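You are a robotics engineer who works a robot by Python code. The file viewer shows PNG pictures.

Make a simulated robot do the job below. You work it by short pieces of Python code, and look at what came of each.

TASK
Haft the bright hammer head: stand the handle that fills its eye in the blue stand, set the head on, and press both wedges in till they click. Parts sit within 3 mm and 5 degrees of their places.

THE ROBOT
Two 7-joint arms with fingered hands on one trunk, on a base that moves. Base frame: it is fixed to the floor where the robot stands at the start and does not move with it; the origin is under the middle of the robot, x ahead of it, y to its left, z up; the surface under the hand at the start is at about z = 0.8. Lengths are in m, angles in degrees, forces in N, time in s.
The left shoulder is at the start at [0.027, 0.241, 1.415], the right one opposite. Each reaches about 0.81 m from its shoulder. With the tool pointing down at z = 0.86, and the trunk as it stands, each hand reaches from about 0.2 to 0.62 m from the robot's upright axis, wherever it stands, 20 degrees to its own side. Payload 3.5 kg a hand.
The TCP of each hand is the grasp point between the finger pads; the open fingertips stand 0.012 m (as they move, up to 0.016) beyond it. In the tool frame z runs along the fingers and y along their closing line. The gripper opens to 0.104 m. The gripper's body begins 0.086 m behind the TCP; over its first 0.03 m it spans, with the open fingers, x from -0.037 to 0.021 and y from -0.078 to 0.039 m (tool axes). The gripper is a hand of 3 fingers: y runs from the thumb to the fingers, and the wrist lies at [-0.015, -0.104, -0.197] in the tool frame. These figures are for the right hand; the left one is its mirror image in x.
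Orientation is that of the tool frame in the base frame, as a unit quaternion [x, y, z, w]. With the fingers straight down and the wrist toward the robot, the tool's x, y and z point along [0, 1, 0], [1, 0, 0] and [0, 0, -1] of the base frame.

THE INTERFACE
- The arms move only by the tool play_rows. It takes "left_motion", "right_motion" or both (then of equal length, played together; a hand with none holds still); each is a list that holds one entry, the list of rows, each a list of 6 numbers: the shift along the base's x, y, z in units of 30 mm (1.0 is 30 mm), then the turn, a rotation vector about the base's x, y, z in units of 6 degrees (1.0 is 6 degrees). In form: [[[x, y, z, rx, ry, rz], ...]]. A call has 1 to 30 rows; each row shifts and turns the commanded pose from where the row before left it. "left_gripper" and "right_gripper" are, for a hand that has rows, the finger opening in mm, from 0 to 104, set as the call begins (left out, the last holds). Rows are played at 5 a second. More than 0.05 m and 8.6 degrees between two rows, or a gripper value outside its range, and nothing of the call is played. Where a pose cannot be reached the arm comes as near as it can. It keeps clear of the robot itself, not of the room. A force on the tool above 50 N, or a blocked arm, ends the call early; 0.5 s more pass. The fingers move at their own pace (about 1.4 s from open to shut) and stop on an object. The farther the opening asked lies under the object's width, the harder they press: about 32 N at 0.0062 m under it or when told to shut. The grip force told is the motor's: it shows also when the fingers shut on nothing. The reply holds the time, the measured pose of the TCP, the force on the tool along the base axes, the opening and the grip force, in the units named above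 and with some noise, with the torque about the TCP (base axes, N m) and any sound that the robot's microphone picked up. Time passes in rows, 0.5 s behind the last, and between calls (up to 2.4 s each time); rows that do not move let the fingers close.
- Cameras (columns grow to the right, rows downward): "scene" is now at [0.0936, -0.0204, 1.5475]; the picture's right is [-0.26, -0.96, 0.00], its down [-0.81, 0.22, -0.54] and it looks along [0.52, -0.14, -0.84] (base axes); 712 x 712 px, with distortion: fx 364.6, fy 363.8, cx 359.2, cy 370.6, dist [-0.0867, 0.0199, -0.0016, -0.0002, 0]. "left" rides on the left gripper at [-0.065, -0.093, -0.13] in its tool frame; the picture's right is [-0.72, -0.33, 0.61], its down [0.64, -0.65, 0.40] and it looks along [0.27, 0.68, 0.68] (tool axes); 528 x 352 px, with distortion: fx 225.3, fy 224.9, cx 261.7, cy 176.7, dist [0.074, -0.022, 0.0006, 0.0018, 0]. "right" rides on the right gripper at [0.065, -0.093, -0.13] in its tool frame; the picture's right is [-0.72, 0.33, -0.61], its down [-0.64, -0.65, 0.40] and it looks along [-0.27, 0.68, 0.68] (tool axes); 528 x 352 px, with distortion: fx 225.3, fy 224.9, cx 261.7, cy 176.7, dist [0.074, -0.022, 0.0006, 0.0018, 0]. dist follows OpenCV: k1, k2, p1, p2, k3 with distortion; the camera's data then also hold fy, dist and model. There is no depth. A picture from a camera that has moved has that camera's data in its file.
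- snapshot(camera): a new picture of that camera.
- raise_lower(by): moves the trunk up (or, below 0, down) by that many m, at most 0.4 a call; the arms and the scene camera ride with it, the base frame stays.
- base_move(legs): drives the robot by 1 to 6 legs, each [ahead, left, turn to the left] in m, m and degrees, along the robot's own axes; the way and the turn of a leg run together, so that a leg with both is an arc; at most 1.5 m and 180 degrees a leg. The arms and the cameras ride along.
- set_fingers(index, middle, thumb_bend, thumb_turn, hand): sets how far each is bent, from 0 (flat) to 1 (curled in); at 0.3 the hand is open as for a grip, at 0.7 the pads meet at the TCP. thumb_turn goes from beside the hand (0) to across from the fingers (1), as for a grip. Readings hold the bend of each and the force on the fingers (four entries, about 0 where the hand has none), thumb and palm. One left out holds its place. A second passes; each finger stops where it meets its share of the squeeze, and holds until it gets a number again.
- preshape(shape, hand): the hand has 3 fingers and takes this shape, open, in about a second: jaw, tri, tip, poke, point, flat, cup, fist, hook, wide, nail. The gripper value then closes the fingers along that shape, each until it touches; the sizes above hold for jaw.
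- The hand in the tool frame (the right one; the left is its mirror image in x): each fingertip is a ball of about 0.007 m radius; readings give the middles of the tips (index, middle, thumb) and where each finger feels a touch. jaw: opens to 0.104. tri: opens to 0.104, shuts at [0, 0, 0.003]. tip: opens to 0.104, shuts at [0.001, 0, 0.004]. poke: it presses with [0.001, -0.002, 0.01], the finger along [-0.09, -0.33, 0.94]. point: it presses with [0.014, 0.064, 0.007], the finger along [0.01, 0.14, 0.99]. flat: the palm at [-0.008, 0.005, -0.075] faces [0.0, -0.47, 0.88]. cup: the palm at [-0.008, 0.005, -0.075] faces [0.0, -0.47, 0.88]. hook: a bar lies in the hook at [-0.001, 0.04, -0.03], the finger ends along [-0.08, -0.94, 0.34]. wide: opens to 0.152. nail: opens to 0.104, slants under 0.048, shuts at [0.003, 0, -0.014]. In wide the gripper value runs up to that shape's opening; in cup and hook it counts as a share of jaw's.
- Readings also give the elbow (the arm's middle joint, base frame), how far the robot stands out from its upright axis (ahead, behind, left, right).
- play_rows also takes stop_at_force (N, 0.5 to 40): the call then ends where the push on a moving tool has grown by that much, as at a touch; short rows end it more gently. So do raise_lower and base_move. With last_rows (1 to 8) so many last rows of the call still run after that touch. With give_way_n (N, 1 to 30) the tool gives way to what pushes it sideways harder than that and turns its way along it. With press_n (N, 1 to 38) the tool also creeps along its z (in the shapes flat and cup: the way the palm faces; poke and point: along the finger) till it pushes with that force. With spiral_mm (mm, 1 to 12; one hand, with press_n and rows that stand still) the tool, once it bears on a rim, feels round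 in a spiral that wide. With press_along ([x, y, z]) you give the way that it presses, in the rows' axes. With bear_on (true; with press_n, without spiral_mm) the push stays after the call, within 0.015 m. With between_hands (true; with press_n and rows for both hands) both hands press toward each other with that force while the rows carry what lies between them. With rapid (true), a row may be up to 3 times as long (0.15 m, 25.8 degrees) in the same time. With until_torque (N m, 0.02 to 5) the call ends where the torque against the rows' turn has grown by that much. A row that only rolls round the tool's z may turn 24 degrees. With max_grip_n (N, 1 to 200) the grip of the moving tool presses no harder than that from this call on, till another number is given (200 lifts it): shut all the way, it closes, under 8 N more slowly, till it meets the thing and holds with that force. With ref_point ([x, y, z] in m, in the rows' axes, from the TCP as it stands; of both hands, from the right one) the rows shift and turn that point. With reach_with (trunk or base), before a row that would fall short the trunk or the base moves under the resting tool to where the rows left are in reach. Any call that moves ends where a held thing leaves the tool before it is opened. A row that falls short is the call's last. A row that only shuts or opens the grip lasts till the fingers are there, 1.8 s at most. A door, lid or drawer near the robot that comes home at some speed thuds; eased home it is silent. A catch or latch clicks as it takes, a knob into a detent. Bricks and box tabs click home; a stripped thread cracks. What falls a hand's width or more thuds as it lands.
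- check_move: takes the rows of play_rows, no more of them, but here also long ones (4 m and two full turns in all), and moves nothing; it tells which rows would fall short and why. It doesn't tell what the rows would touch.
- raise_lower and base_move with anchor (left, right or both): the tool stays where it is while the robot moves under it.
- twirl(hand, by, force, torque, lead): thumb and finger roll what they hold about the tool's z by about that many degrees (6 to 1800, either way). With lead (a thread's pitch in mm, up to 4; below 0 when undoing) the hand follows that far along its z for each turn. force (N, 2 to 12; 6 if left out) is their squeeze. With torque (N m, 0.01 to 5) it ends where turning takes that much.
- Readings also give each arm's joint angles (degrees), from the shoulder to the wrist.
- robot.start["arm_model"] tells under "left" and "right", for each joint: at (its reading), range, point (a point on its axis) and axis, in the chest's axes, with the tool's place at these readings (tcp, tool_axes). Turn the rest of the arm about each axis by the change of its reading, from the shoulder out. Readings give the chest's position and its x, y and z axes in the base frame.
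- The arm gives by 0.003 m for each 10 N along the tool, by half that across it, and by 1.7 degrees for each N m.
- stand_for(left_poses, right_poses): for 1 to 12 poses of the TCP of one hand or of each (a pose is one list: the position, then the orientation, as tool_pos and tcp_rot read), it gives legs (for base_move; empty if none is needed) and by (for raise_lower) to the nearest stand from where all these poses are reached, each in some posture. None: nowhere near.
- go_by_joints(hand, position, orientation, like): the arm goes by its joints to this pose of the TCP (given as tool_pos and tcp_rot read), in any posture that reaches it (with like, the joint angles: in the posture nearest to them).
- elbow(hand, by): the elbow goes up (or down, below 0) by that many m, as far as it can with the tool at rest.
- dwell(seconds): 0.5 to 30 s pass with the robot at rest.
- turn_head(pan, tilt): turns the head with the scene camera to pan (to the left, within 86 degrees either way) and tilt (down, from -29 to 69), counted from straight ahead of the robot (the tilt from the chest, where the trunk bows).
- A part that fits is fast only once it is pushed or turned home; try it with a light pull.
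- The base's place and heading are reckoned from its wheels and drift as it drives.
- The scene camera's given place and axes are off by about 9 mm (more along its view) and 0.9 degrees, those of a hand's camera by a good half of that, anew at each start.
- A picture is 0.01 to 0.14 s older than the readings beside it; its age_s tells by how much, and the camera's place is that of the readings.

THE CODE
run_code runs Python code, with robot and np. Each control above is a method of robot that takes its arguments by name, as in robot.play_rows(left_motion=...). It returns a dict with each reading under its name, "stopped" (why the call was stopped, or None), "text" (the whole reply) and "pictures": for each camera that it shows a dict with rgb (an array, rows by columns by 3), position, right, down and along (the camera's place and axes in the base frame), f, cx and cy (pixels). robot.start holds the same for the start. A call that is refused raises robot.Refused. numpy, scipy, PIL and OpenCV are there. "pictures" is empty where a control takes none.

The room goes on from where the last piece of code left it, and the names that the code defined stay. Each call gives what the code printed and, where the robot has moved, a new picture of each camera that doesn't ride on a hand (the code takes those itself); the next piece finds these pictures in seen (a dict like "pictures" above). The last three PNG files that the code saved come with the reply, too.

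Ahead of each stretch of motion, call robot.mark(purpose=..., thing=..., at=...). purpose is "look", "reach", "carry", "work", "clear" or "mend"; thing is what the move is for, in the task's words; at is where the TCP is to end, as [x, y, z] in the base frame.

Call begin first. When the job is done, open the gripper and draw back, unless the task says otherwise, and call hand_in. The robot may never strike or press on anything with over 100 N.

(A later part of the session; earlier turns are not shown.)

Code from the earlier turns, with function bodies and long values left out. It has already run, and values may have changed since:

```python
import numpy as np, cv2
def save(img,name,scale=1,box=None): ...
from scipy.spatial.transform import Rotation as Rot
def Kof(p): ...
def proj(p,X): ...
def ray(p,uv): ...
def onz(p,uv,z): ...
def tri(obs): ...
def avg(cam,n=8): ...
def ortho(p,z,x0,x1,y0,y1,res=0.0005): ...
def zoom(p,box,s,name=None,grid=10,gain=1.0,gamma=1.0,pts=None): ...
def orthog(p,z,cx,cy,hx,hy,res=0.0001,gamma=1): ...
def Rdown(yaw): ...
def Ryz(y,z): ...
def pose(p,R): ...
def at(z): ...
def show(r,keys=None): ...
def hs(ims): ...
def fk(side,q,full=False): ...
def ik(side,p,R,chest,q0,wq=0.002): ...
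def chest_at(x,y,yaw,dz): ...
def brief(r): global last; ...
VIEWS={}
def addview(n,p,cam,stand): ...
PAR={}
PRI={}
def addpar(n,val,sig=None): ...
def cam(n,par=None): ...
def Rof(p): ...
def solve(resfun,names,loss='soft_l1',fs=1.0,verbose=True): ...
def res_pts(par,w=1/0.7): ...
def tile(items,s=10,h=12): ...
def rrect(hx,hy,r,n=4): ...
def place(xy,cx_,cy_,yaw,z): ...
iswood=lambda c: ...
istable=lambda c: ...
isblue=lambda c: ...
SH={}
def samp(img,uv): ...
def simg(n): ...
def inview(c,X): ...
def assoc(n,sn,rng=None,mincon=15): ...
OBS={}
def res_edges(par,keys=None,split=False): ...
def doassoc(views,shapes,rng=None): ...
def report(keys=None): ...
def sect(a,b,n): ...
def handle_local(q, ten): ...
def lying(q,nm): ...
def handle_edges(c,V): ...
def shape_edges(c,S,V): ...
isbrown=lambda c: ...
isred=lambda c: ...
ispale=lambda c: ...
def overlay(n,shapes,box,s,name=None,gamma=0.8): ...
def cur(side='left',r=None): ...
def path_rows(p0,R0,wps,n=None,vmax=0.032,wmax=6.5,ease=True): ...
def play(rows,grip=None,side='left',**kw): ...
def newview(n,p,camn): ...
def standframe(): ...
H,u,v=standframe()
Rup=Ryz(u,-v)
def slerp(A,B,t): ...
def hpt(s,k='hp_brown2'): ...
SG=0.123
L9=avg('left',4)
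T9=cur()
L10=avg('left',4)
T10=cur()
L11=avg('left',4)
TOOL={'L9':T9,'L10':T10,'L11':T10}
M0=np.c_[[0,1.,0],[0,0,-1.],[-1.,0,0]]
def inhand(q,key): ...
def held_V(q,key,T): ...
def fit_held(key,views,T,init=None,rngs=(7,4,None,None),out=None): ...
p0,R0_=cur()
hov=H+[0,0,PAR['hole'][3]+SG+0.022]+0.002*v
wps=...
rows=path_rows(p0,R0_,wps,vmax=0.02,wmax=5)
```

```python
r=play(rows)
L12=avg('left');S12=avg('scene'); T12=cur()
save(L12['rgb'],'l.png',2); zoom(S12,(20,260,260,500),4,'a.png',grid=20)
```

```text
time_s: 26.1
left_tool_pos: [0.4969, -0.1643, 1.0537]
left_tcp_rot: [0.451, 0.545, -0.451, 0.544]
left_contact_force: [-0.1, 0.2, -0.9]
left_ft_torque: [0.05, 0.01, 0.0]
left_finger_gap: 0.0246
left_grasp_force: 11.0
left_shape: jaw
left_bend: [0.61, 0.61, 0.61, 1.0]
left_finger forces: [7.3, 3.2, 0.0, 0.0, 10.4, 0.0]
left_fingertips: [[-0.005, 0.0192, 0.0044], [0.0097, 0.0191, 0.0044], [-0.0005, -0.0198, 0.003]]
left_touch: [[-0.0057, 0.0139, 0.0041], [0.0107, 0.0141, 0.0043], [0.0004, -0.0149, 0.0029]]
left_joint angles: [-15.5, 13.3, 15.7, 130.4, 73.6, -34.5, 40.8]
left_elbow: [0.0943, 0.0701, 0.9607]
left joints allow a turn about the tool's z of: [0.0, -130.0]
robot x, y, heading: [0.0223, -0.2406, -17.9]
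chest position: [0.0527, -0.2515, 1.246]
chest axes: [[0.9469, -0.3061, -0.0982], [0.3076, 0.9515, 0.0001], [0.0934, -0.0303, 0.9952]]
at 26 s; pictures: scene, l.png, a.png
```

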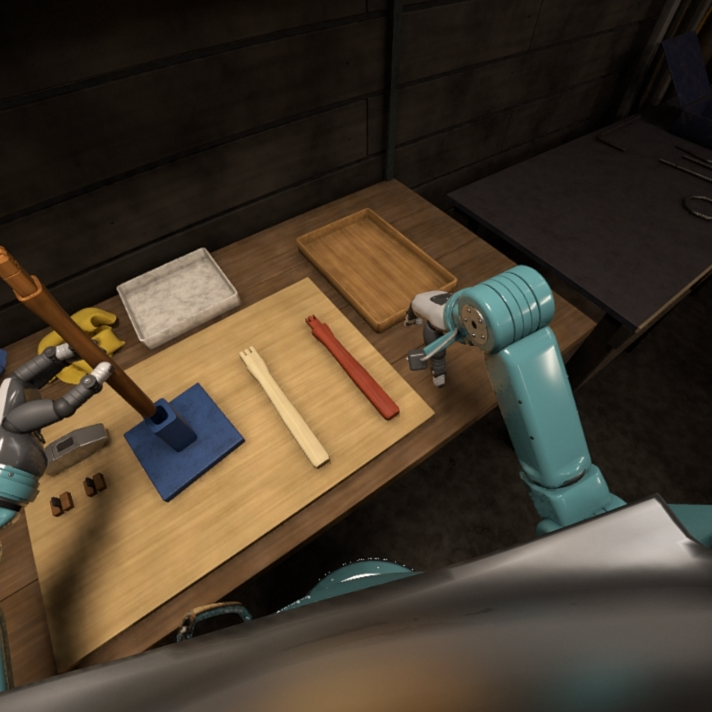

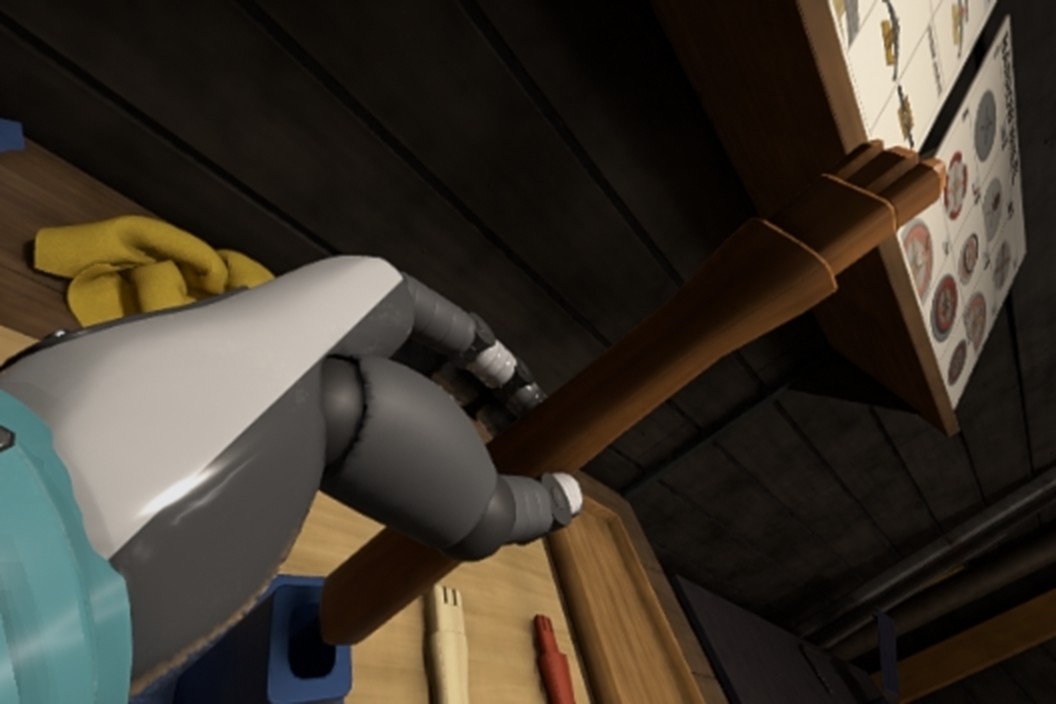

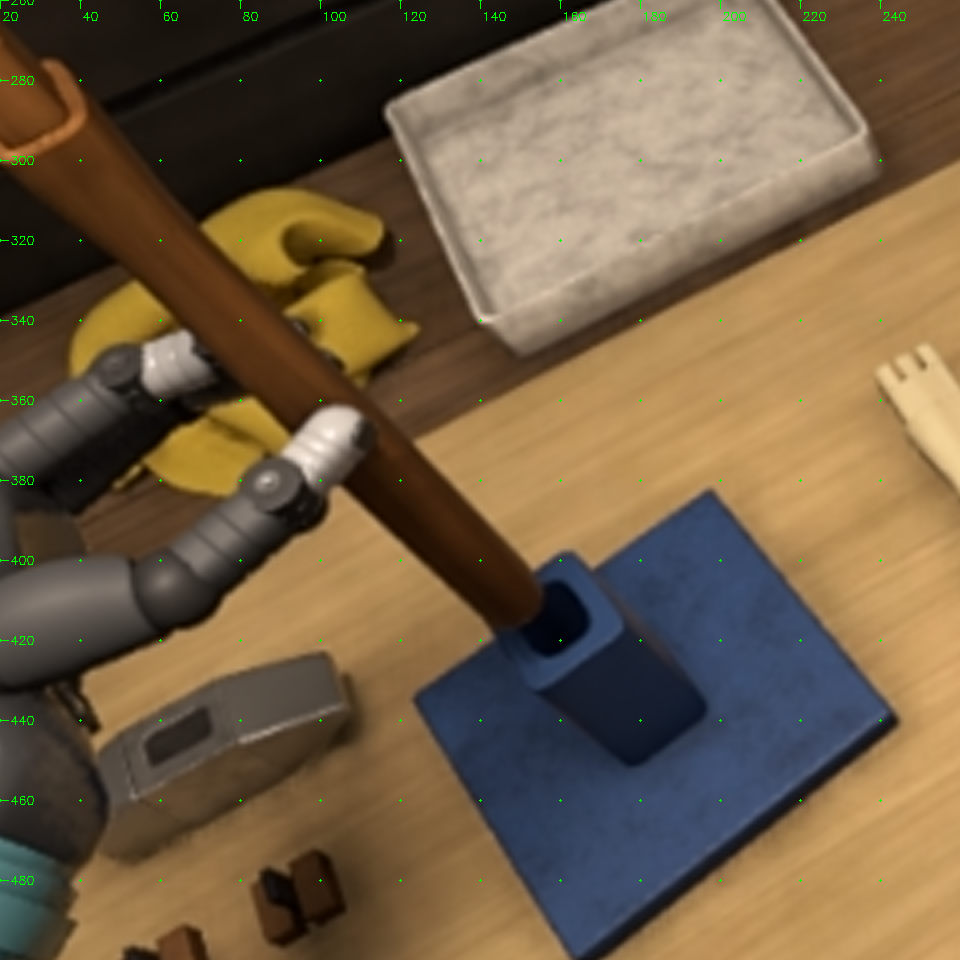

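```python
for k in list(OBS):
    if k[1].startswith('ih_') or k[1]=='brown2': del OBS[k]
newview('L12',L12,'left'); newview('S12',S12,'scene')
for k in OBS:
    pass
SH['brown']['w']=0.4; SH['red']['w']=0.4
dbrown=lambda c:(c[0]>c[1]*1.45)&(c[0]>c[2]*2.2)&(c[0]>20)
key='ih12'
addpar(key,[0.0,-0.001,0.002,0,0,0],[.004,.001,.002,.15,.1,.1]); PRI[key][1]=-0.0004
SH[key]=dict(V=lambda q:held_V(q,'ih12',T12),kind='handle',ins=dbrown,out=lambda c:(c[0]<c[1]*1.4)|(c[0]<22),step=4,w=1,margin=0.0,rng=2.5)
for rg in (8,5,3):
    doassoc(['L12','S12'],[key],rng=rg); ks=[k for k in OBS if k[1]==key]; sd=solve(lambda q:res_edges(q,ks),[key])
report(ks); print(PAR[key][:3]*1000,np.degrees(PAR[key][3:]))
overlay('L12',[key,'hole','red'],(120,50,490,352),3.4,'l.png',gamma=0.6); overlay('S12',[key,'hole','plate'],(0,230,250,500),4,'a.png',gamma=0.6);
```

```text
('L12', 'ih12') 102 mean 0.50 mad 0.82 | ('S12', 'ih12') 88 mean 0.10 mad 0.58 | 
[ 1.4413 -3.354   1.0942] [-1.9467  1.0648 -0.986 ]
at 26 s; pictures: l.png, a.png
```

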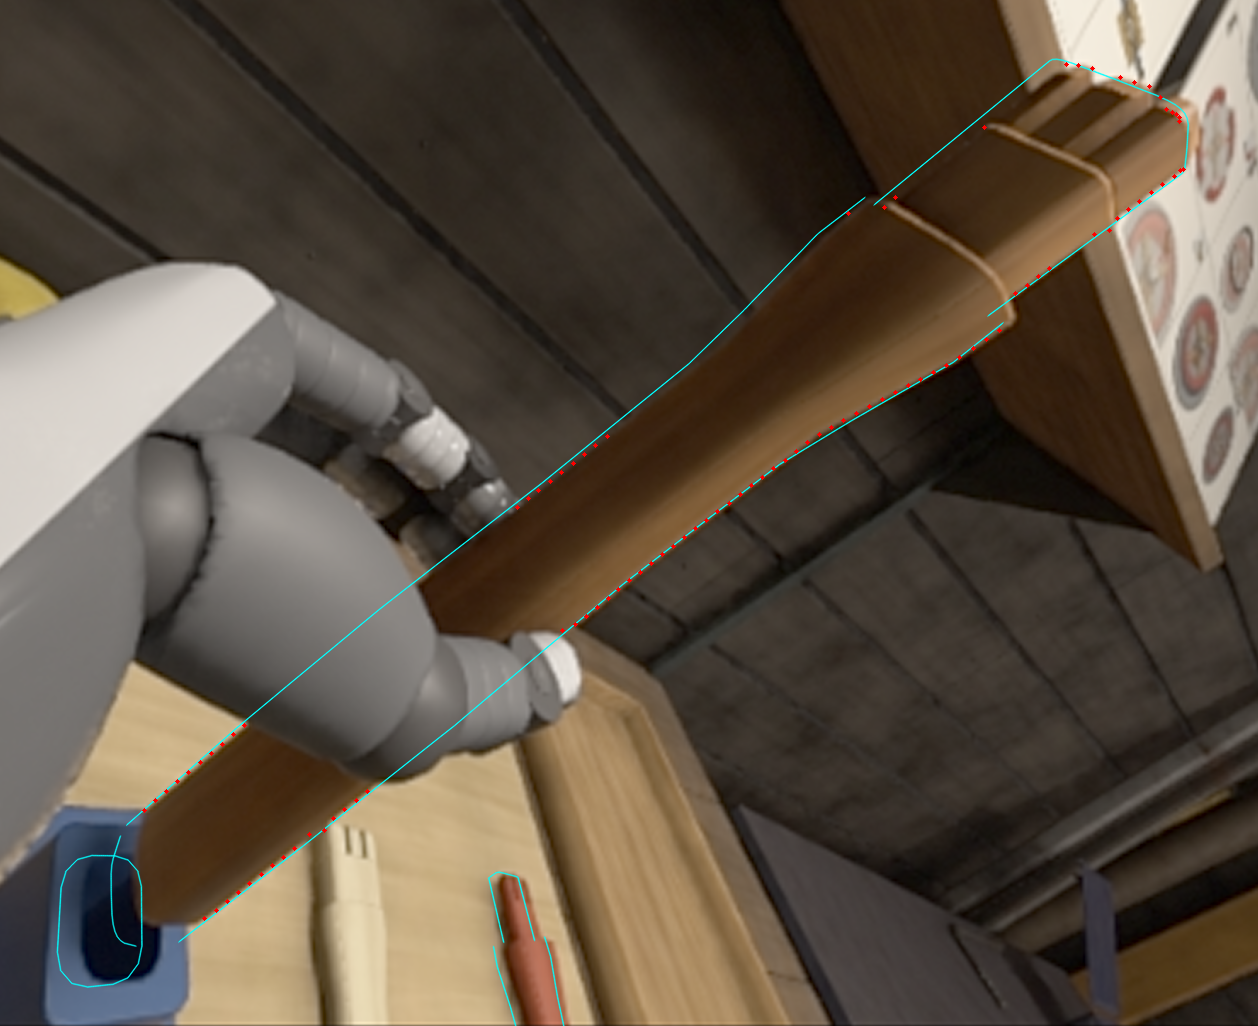

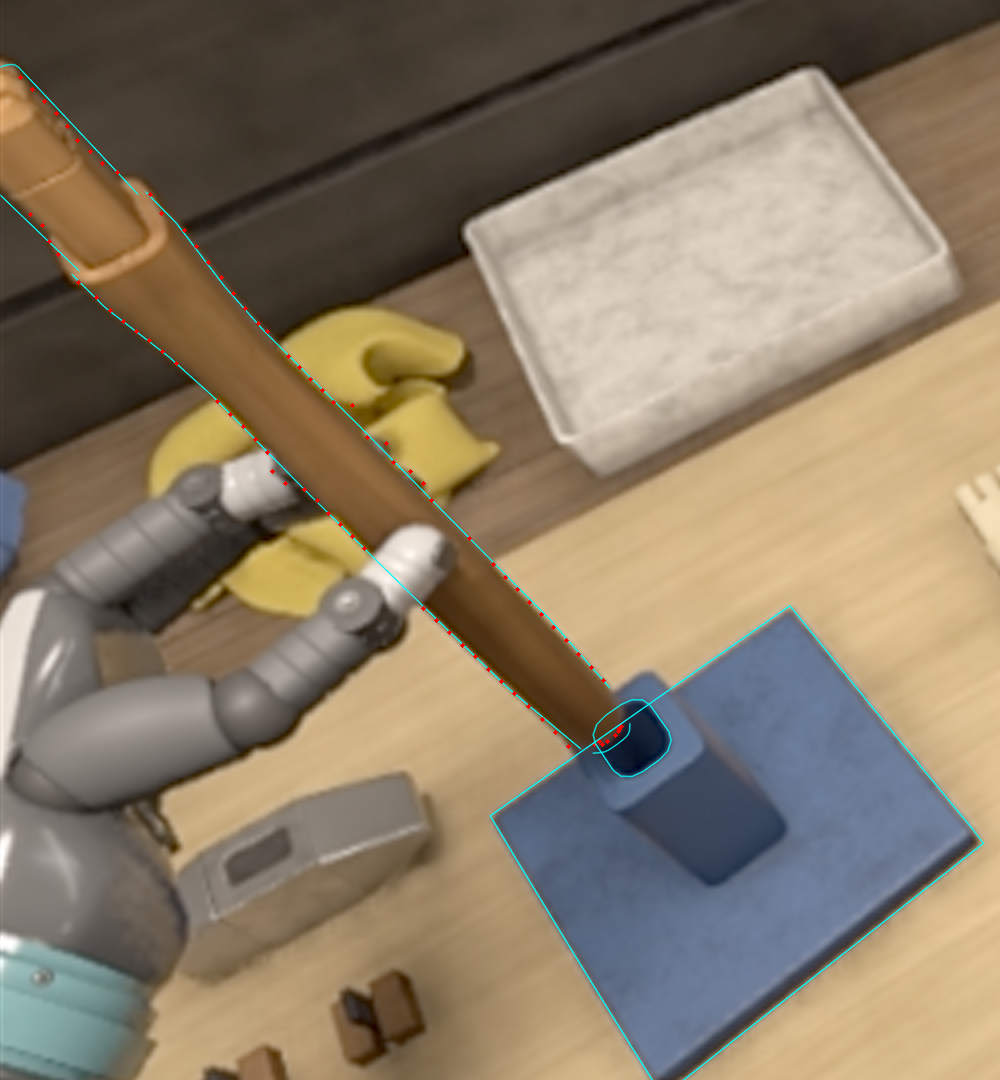

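```python
addpar('sock',[0.0265,0.0215,0.006],0.003)
SH['sock']=dict(V=lambda q:place(rrect(*q['sock']),*q['stand'],q['hole'][3]),kind='loop',ins=isblue,out=lambda c:iswood(c)|(isblue(c)&(c[2]<55)),step=3,w=0.7,rng=2.5,margin=0)
PTS2={'L12':[(lambda q:np.array([*q['stand'][:2],q['hole'][3]]),(155.6,324.8))]}
def res_p2(q,w=1.0): return np.concatenate([(proj(cam(n,q),f(q))[0]-uv)*w for n,l in PTS2.items() for f,uv in l])
names=['m_scene','m_left','m_right','stA','stB','zb','board','stand','plate','hole','sock','head','eye','ha','hb','hn','hL','hp_brown','ten_brown','hp_red','ten_red','ih12']
def allviews(): return ['v_'+n for n in VIEWS if any(k[0]==n for k in OBS)]
OBS.pop(('L12','ih12')); OBS.pop(('S12','ih12'))
sd=solve(lambda q:np.r_[res_edges(q),res_p2(q,2.0)],[k for k in names if k not in('ih12','sock')]+allviews())
print(res_p2(PAR),PAR['m_left'])
for it in range(3):
    doassoc(['L12'],['hole','red','board','sock','ih12'],rng=[4,3,None][it]); doassoc(['S12'],['hole','plate','board','red','eye','sock','ih12'],rng=[4,3,None][it])
    doassoc(['L1','R1','L2','R2','S4'],['sock'])
    sd=solve(res_edges,names+allviews())
report([k for k in OBS if k[0] in ('L12','S12','L4','L5')])
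for k in names+['v_L12','v_L4','v_L5']: print(k,PAR[k],sd[k])
overlay('L12',[key,'hole','sock','red','board'],(120,50,490,352),3.4,'l.png',gamma=0.6); overlay('S12',[key,'hole','sock','plate'],(0,230,250,500),4,'a.png',gamma=0.6);
```

```text
[-0.7549 -1.2245] [ 0.0012 -0.0068 -0.0054 -0.0013 -0.0062  0.0026]
('L4', 'board') 23 mean 0.12 mad 0.06 | ('L4', 'brown') 116 mean 0.29 mad 0.37 | ('L5', 'board') 24 mean -0.14 mad 0.05 | ('L5', 'brown') 134 mean -0.03 mad 0.85 | ('L12', 'hole') 34 mean -0.12 mad 0.17 | ('L12', 'red') 28 mean 0.06 mad 0.21 | ('L12', 'sock') 14 mean 0.21 mad 0.25 | ('L12', 'ih12') 105 mean 0.09 mad 0.34 | ('S12', 'hole') 18 mean 0.03 mad 0.12 | ('S12', 'plate') 70 mean 0.16 mad 0.31 | ('S12', 'board') 110 mean -0.06 mad 0.08 | ('S12', 'red') 86 mean 0.15 mad 0.13 | ('S12', 'eye') 36 mean -0.01 mad 0.14 | ('S12', 'sock') 15 mean -0.09 mad 0.12 | ('S12', 'ih12') 73 mean 0.08 mad 0.31 | 
m_scene [-0.0001 -0.0029 -0.0009  0.0029  0.0207 -0.0057] [0.0012 0.0011 0.0014 0.0012 0.0018 0.0021]
m_left [-0.0016 -0.0048 -0.0061  0.0004 -0.0066  0.0039] [0.0007 0.0007 0.001  0.0016 0.0017 0.0018]
m_right [ 0.003   0.0019 -0.008  -0.0047 -0.0023 -0.0022] [0.001  0.001  0.001  0.0022 0.0017 0.0019]
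stA [-0.      0.0036 -0.0025] [0.0011 0.0011 0.0013]
stB [ 0.0003 -0.0001 -0.003 ] [0.0007 0.001  0.0013]
zb [0.8159] [0.0005]
board [ 0.4986 -0.2199  0.0511  0.2097  0.3194] [0.0009 0.0006 0.0024 0.0004 0.0006]
stand [ 0.4965 -0.1682  0.189 ] [0.0009 0.0006 0.0029]
plate [0.0747 0.0141] [0.0002 0.0005]
hole [0.0157 0.0116 0.0082 0.9109] [0.0002 0.0001 0.0004 0.0004]
sock [0.0242 0.02   0.0064] [0.0002 0.0002 0.0009]
head [0.5739 0.0003 1.6279] [0.0011 0.0008 0.0254]
eye [0.0133 0.0078 0.8532] [0.0002 0.0002 0.0008]
ha [0.0115 0.0151 0.0153 0.0149 0.0129 0.0129 0.0135 0.0166 0.0168] [0.0007 0.0004 0.0004 0.0004 0.0004 0.0004 0.0005 0.0005 0.0006]
hb [0.0074 0.0106 0.0106 0.0107 0.0102 0.0087 0.0103 0.0111 0.0104] [0.0007 0.0007 0.0005 0.0006 0.0005 0.0005 0.0006 0.0008 0.0009]
hn [3.6998] [0.3603]
hL [0.2692 0.2339] [0.0009 0.002 ]
hp_brown [ 0.6754 -0.063  -1.5203  0.8269] [0.0011 0.0009 0.0031 0.0008]
ten_brown [0.0129 0.0083] [0.0003 0.0004]
hp_red [ 0.3369 -0.4841  0.051   0.8259] [0.0013 0.0009 0.0033 0.0009]
ten_red [0.0105 0.0062] [0.0008 0.0014]
ih12 [-0.0013  0.0002  0.0025  0.0333  0.0176 -0.012 ] [0.0009 0.0009 0.0006 0.032  0.002  0.0029]
v_L12 [-0.0003  0.0001 -0.0003  0.0001  0.0002 -0.0001] [0.0004 0.0004 0.0004 0.001  0.001  0.001 ]
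v_L4 [ 0.0001  0.0002 -0.0001  0.0002 -0.     -0.0001] [0.0003 0.0003 0.0004 0.001  0.001  0.0008]
v_L5 [ 0.0003 -0.0002  0.0002 -0.     -0.0005  0.0001] [0.0003 0.0003 0.0004 0.001  0.001  0.0008]
at 26 s; pictures: l.png, a.png
```

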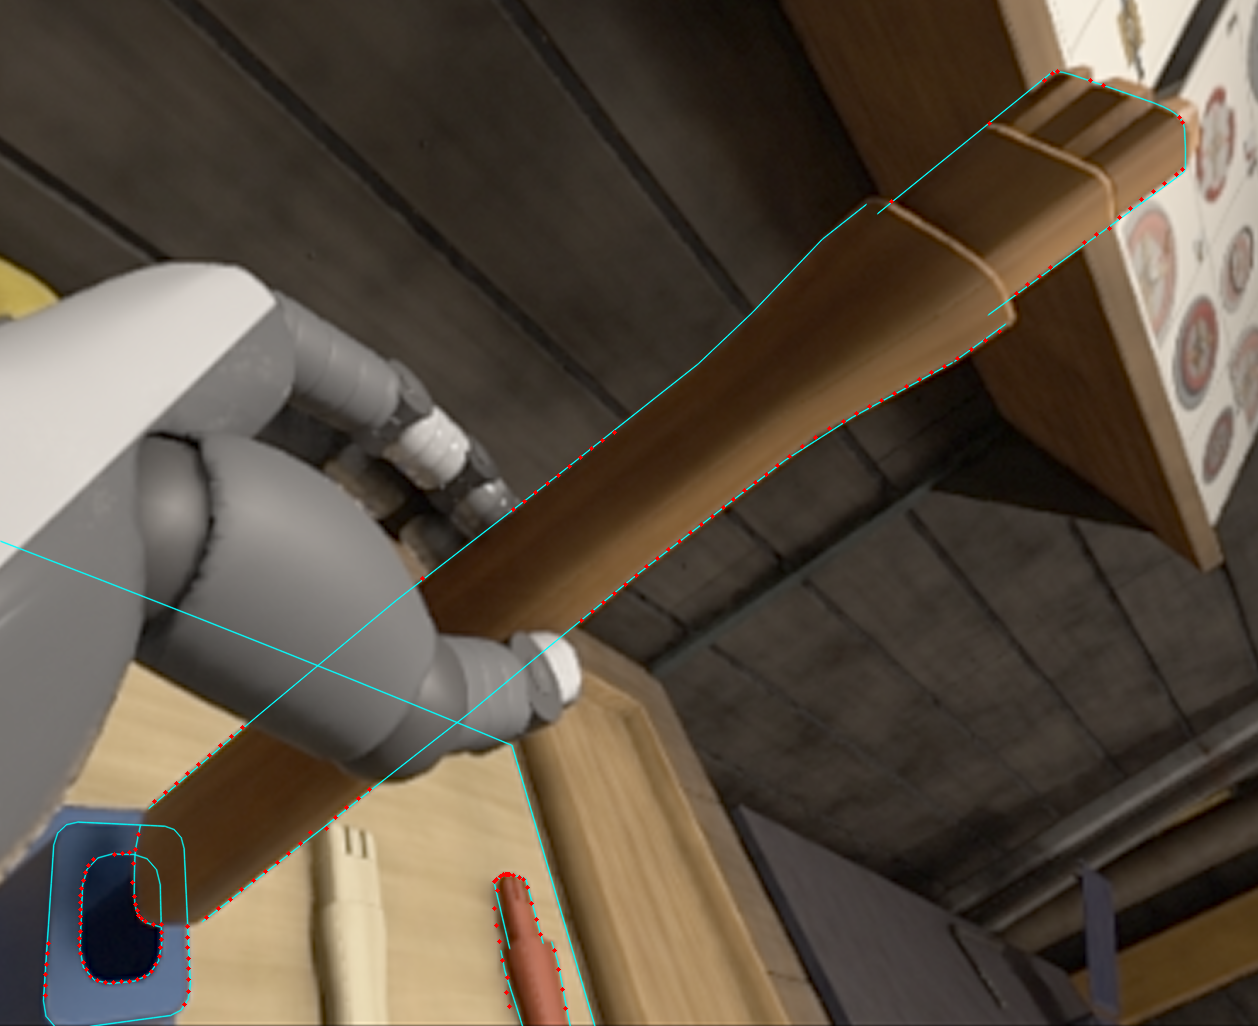

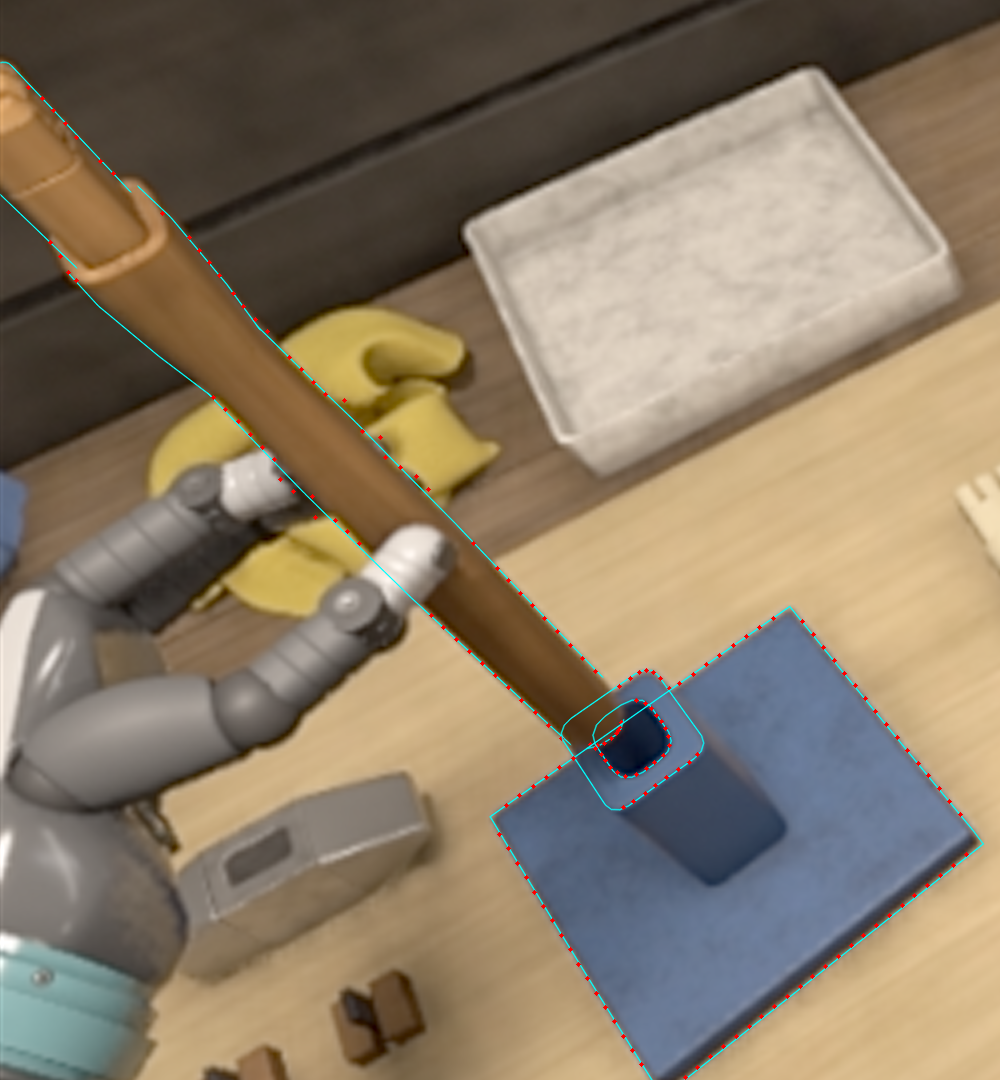

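```python
def handle_world(key,T):
    o,Rm=inhand(PAR,key); return T[0]+T[1]@o,T[1]@Rm
H,u,v=standframe()
b,Rh=handle_world('ih12',T12)
print('butt',b,'rel',(b-H)@u*1000,(b-H)@v*1000,(b[2]-PAR['hole'][3])*1000); 
Rwant=np.c_[u,v,[0,0,1.]]
print(Rh, 'rot err deg',np.degrees(Rot.from_matrix(Rwant@Rh.T).as_rotvec()))
def tool_for(key,butt,Rw):
    o,Rm=inhand(PAR,key); Rt=Rw@Rm.T; return butt-Rt@o,Rt
pt,Rt=tool_for('ih12',H+[0,0,PAR['hole'][3]+0.004],Rwant); print(pt-T12[0])
```

```text
butt [ 0.4957 -0.1648  0.932 ] rel -0.2359408931092472 3.509509186636291 21.075128601612757
[[ 0.9881 -0.1533  0.0159]
 [ 0.1535  0.988  -0.0162]
 [-0.0132  0.0185  0.9997]] rot err deg [-0.9128 -0.9257  2.0016]
[-0.0011 -0.0015 -0.0171]
at 26 s; pictures: none, as the robot has not moved
```

```python
Rw=Rot.from_euler('z',-0.8,degrees=True).as_matrix()@Rwant
p0,R0_=cur()
p1,R1_=tool_for('ih12',H+[0,0,PAR['hole'][3]+0.006],Rw); p2=p1+[0,0,-0.028]
rows=path_rows(p0,R0_,[(p1,R1_)],n=3)+path_rows(p1,R1_,[(p2,R1_)],n=6,ease=False)
r=play(rows,stop_at_force=4)
L13=avg('left');S13=avg('scene'); T13=cur(); print('target',p2)
save(hs([zoom(L13,(110,230,260,352),5,grid=20,gamma=0.6),zoom(S13,(90,350,212,472),5,grid=20,gamma=0.6)]),'a.png')
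```

```text
time_s: 28.3
left_tool_pos: [0.4941, -0.1651, 1.0103]
left_tcp_rot: [0.444, 0.542, -0.446, 0.557]
left_contact_force: [-0.1, 0.2, -0.8]
left_ft_torque: [0.01, -0.03, 0.0]
left_finger_gap: 0.0246
left_grasp_force: 11.3
left_shape: jaw
left_bend: [0.61, 0.61, 0.61, 1.0]
left_finger forces: [7.0, 3.8, 0.0, 0.0, 10.5, 0.0]
left_fingertips: [[-0.0061, 0.0176, 0.004], [0.0094, 0.0203, 0.0039], [-0.0005, -0.0198, 0.003]]
left_touch: [[-0.0059, 0.0137, 0.0039], [0.0108, 0.014, 0.0036], [0.0002, -0.0142, 0.0025]]
left_joint angles: [-18.1, 11.3, 13.0, 123.2, 87.4, -29.2, 21.6]
left_elbow: [0.0788, 0.0599, 0.962]
left joints allow a turn about the tool's z of: [0.0, 0.0]
robot x, y, heading: [0.0223, -0.2406, -17.9]
chest position: [0.0525, -0.2513, 1.246]
chest axes: [[0.9469, -0.3061, -0.098], [0.3076, 0.9515, 0.0], [0.0933, -0.0301, 0.9952]]
target [ 0.4958 -0.1657  1.0106]
at 28 s; pictures: scene, a.png
```

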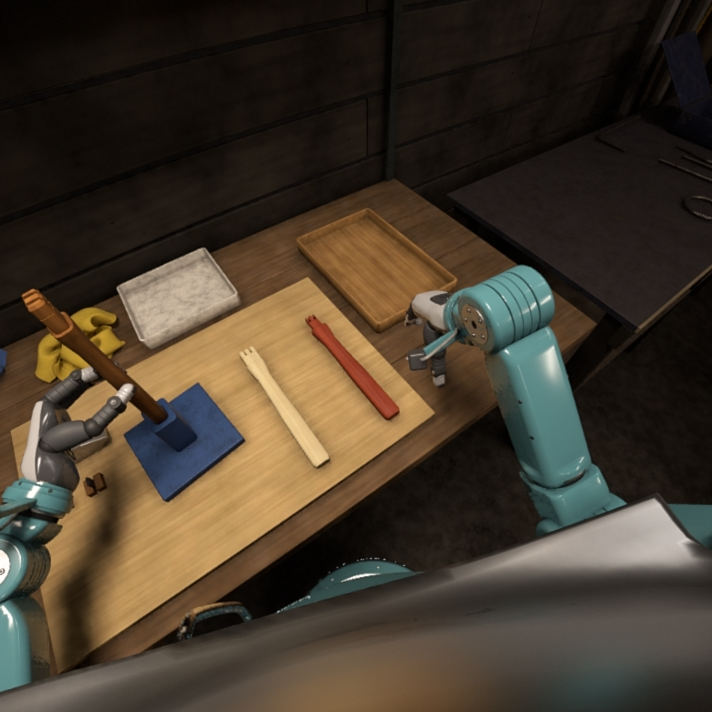

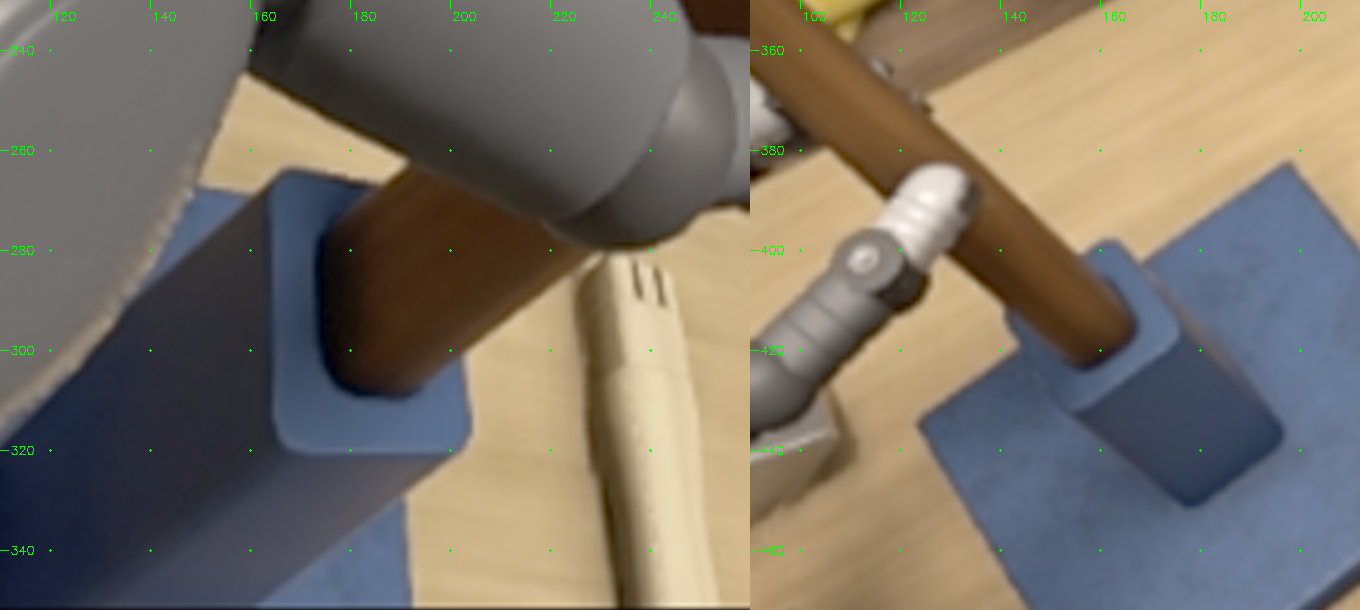

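```python
p0,R0_=cur()
rows=[[0.015,-0.005,-0.16,0,0,0]]*2+[[0,0,-0.16,0,0,0]]*8+[[0,0,-0.08,0,0,0]]*12
r=play(rows,stop_at_force=3.5)
L14=avg('left');S14=avg('scene'); T14=cur()
b,Rh=handle_world('ih12',T14); print('butt',b,(b-H)@u*1000,(b-H)@v*1000)
save(L14['rgb'],'l.png',2)
```

```text
time_s: 32.1
left_tool_pos: [0.4945, -0.1666, 0.9506]
left_tcp_rot: [0.444, 0.542, -0.446, 0.557]
left_contact_force: [1.1, 1.0, 0.1]
left_ft_torque: [-0.01, -0.03, 0.0]
left_finger_gap: 0.0242
left_grasp_force: 11.0
left_shape: jaw
left_bend: [0.61, 0.6, 0.61, 1.0]
left_finger forces: [7.2, 3.8, 0.0, 0.0, 9.6, 0.0]
left_fingertips: [[-0.0061, 0.0191, 0.0047], [0.0119, 0.0209, 0.0047], [-0.0011, -0.0192, 0.0038]]
left_touch: [[-0.0062, 0.0136, 0.0042], [0.0118, 0.0146, 0.0043], [-0.0007, -0.0135, 0.0026]]
left_joint angles: [-17.9, 11.8, 9.5, 111.6, 107.9, -27.5, -3.0]
left_elbow: [0.0783, 0.0634, 0.962]
left joints allow a turn about the tool's z of: [170.0, 0.0]
robot x, y, heading: [0.0223, -0.2406, -17.9]
chest position: [0.0526, -0.2513, 1.246]
chest axes: [[0.9469, -0.3062, -0.0981], [0.3076, 0.9515, -0.0001], [0.0934, -0.0301, 0.9952]]
stopped in row 17 (left hand): the force on the tool changed by as much as was asked; the commanded pose now lies on the row's line, as far along as the tool got
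butt [ 0.4952 -0.1691  0.8289] -1.50580482752516 -0.6521659010844783
at 32 s; pictures: scene, l.png
```

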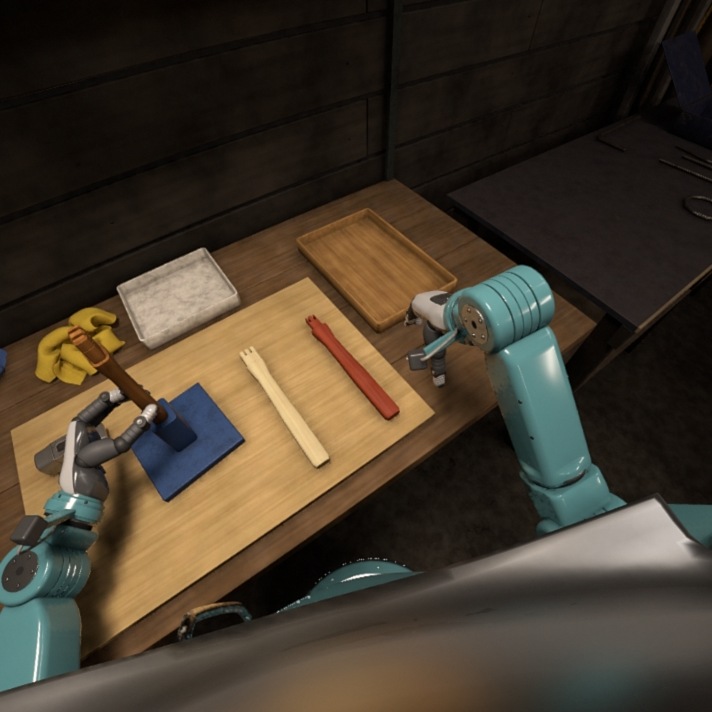

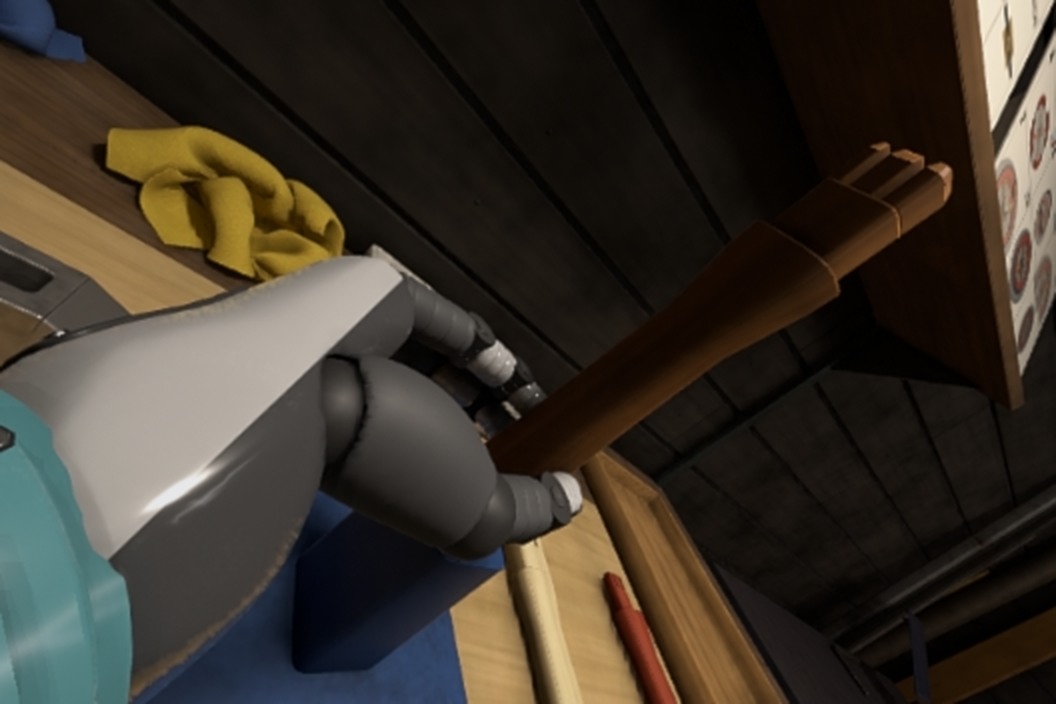

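```python
p0,R0_=cur()
robot.mark(purpose='clear',thing='brown handle',at=list(map(float,p0+0.045*v+[0,0,0.004])))
rows=[[0]*6]*2+path_rows(p0,R0_,[(p0+0.045*v+[0,0,0.004],R0_)],n=4)
r=play(rows,grip=58)
L15=avg('left');S15=avg('scene'); T15=cur()
save(L15['rgb'],'l.png',2); zoom(S15,(20,300,260,520),4,'a.png',grid=20,gamma=0.7)
```

```text
time_s: 35.1
left_tool_pos: [0.4862, -0.1239, 0.9571]
left_tcp_rot: [0.444, 0.543, -0.445, 0.557]
left_contact_force: [-1.2, -0.3, 0.6]
left_ft_torque: [-0.04, 0.01, -0.01]
left_finger_gap: 0.0567
left_grasp_force: 0.1
left_shape: jaw
left_bend: [0.48, 0.48, 0.49, 1.0]
left_finger forces: [0.1, 0.1, 0.0, 0.0, 0.1, 0.0]
left_fingertips: [[-0.0065, 0.0357, 0.0041], [0.0114, 0.0361, 0.0041], [-0.0001, -0.0371, 0.0031]]
left_joint angles: [-21.4, 13.2, 16.5, 112.2, 113.1, -33.0, -4.0]
left_elbow: [0.0668, 0.0795, 0.97]
left joints allow a turn about the tool's z of: [170.0, -10.0]
robot x, y, heading: [0.0223, -0.2406, -17.9]
chest position: [0.0525, -0.2514, 1.246]
chest axes: [[0.9469, -0.3061, -0.0981], [0.3076, 0.9515, 0.0], [0.0933, -0.0302, 0.9952]]
at 35 s; pictures: scene, l.png, a.png
```

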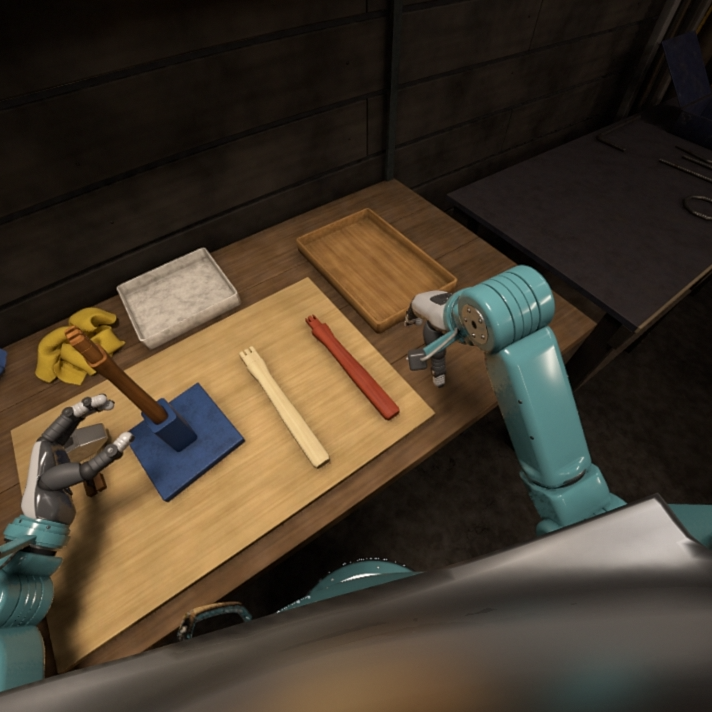

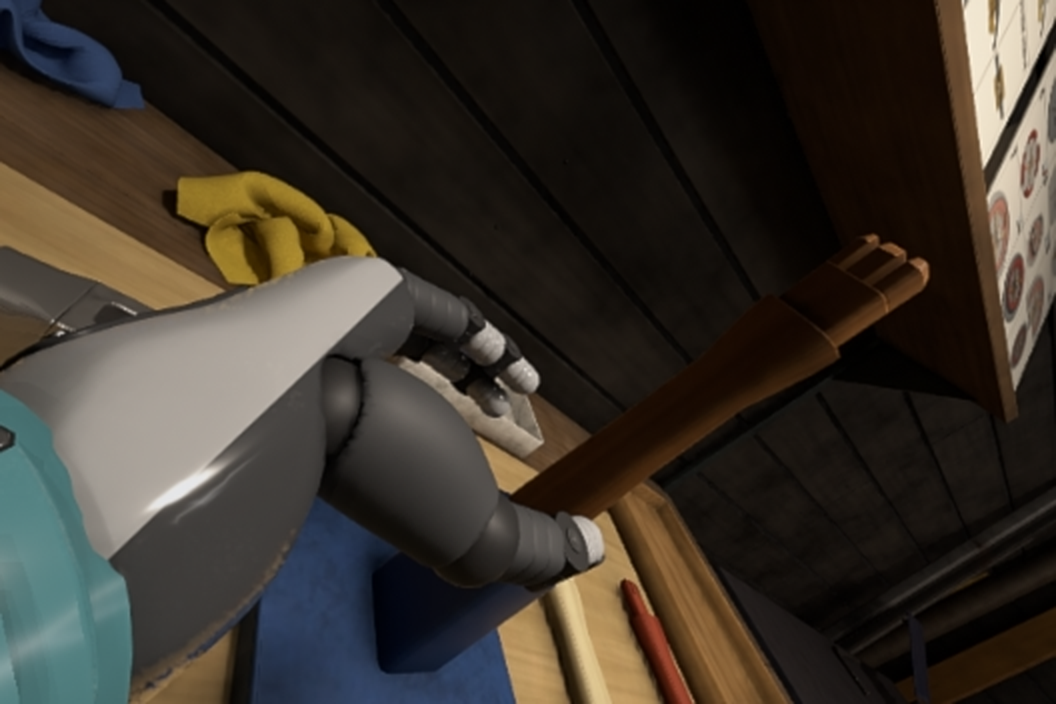

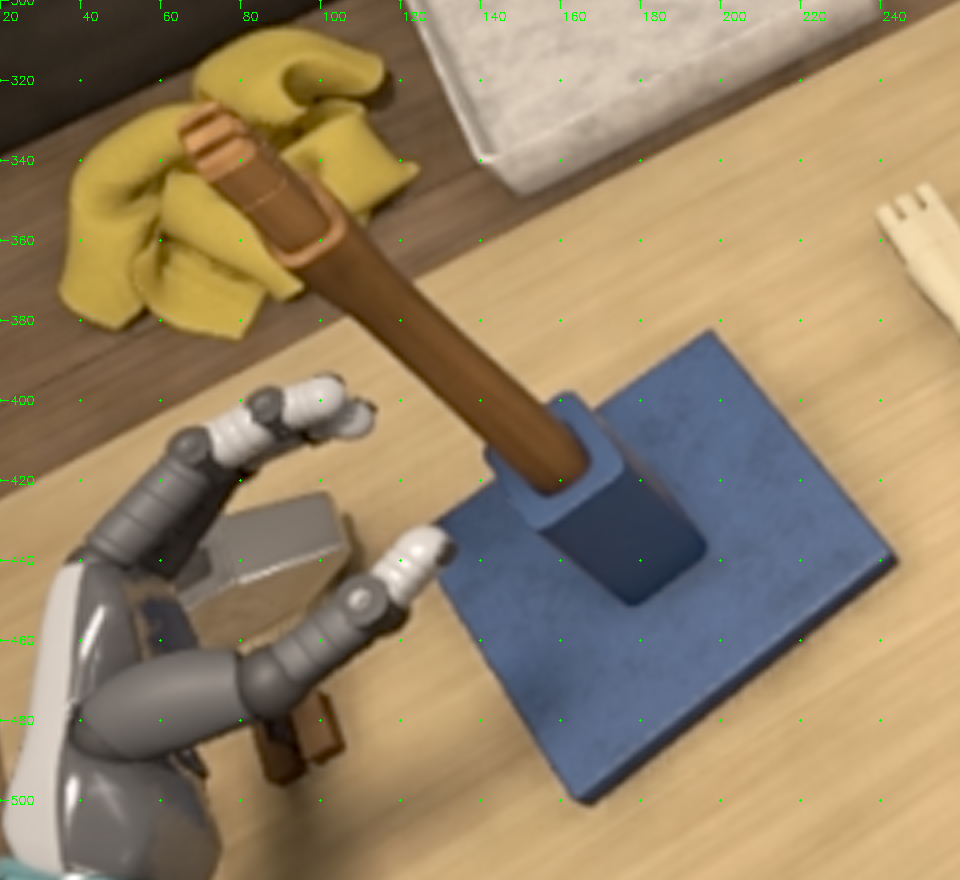

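```python
newview('L15',L15,'left'); newview('S15',S15,'scene'); newview('L13',L13,'left')
addpar('hs',[0,0,0.830,0,0,0],[.0007,.0007,.001,.02,.02,.04])   # butt du,dv,z ; rotvec in stand axes
def standing(q,key='hs'):
    a=q[key]; x,y,ps=q['stand']; B=Rot.from_euler('z',ps).as_matrix(); Rm=B@Rot.from_rotvec(a[3:]).as_matrix()
    return np.array([x,y,0])+B@a[:3],Rm
def standing_V(q,key='hs'):
    o,Rm=standing(q,key); return handle_local(q,q['ten_brown'])@Rm.T+o
SH['hs']=dict(SH['ih12'],V=standing_V)
for it,rg in enumerate((6,4,None)):
    doassoc(['L15','S15'],['hs'],rng=rg); doassoc(['S15'],['plate','board','red']); doassoc(['L15'],['board','red']); doassoc(['L13'],['sock'])
    sd=solve(res_edges,(['hs'] if it<2 else names+['hs']+allviews()))
report([k for k in OBS if k[0] in ('L15','S15','L13')]); print(PAR['hs'],sd['hs'],PAR['m_left'],PAR['stand'],PAR['head'])
o,Rm=standing(PAR); H,u,v=standframe(); top=o+Rm[:,2]*PAR['hL'][0]; print('top',top,(top-H)@u*1000,(top-H)@v*1000)
overlay('L15',['hs','sock','plate'],(180,100,480,352),4,'l.png',gamma=0.6)
save(hs([orthog(cam(n),0.853,0.572,0.0,0.04,0.07,0.0002,0.8) for n in ('R1','L3')]),'r.png')
save(np.vstack([hs([zoom(cam('L1'),(330,140,400,205),8,grid=0),zoom(cam('R1'),(68,93,158,158),8,grid=0)]),hs([zoom(cam('S12'),(40,415,110,480),8,grid=0),zoom(cam('L3'),(130,285,220,350),8,grid=0)])]),'a.png')
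```

```text
('L15', 'hs') 65 mean -0.02 mad 0.13 | ('S15', 'hs') 54 mean 0.13 mad 0.24 | ('S15', 'plate') 67 mean 0.17 mad 0.26 | ('S15', 'board') 119 mean -0.04 mad 0.08 | ('S15', 'red') 84 mean 0.12 mad 0.09 | ('L15', 'board') 20 mean -0.03 mad 0.04 | ('L15', 'red') 22 mean -0.21 mad 1.10 | ('L13', 'sock') 18 mean -0.13 mad 0.22 | 
[-0.0002  0.      0.8298  0.0002 -0.0021  0.0129] [0.0005 0.0004 0.0007 0.0024 0.0027 0.0268] [-0.0024 -0.0044 -0.0062  0.0002 -0.007   0.0044] [ 0.4966 -0.1676  0.1893] [0.574  0.001  1.6284]
top [ 0.4959 -0.1678  1.0986] -0.7738528248193629 -0.025313583282379513
at 35 s; pictures: l.png, r.png, a.png
```

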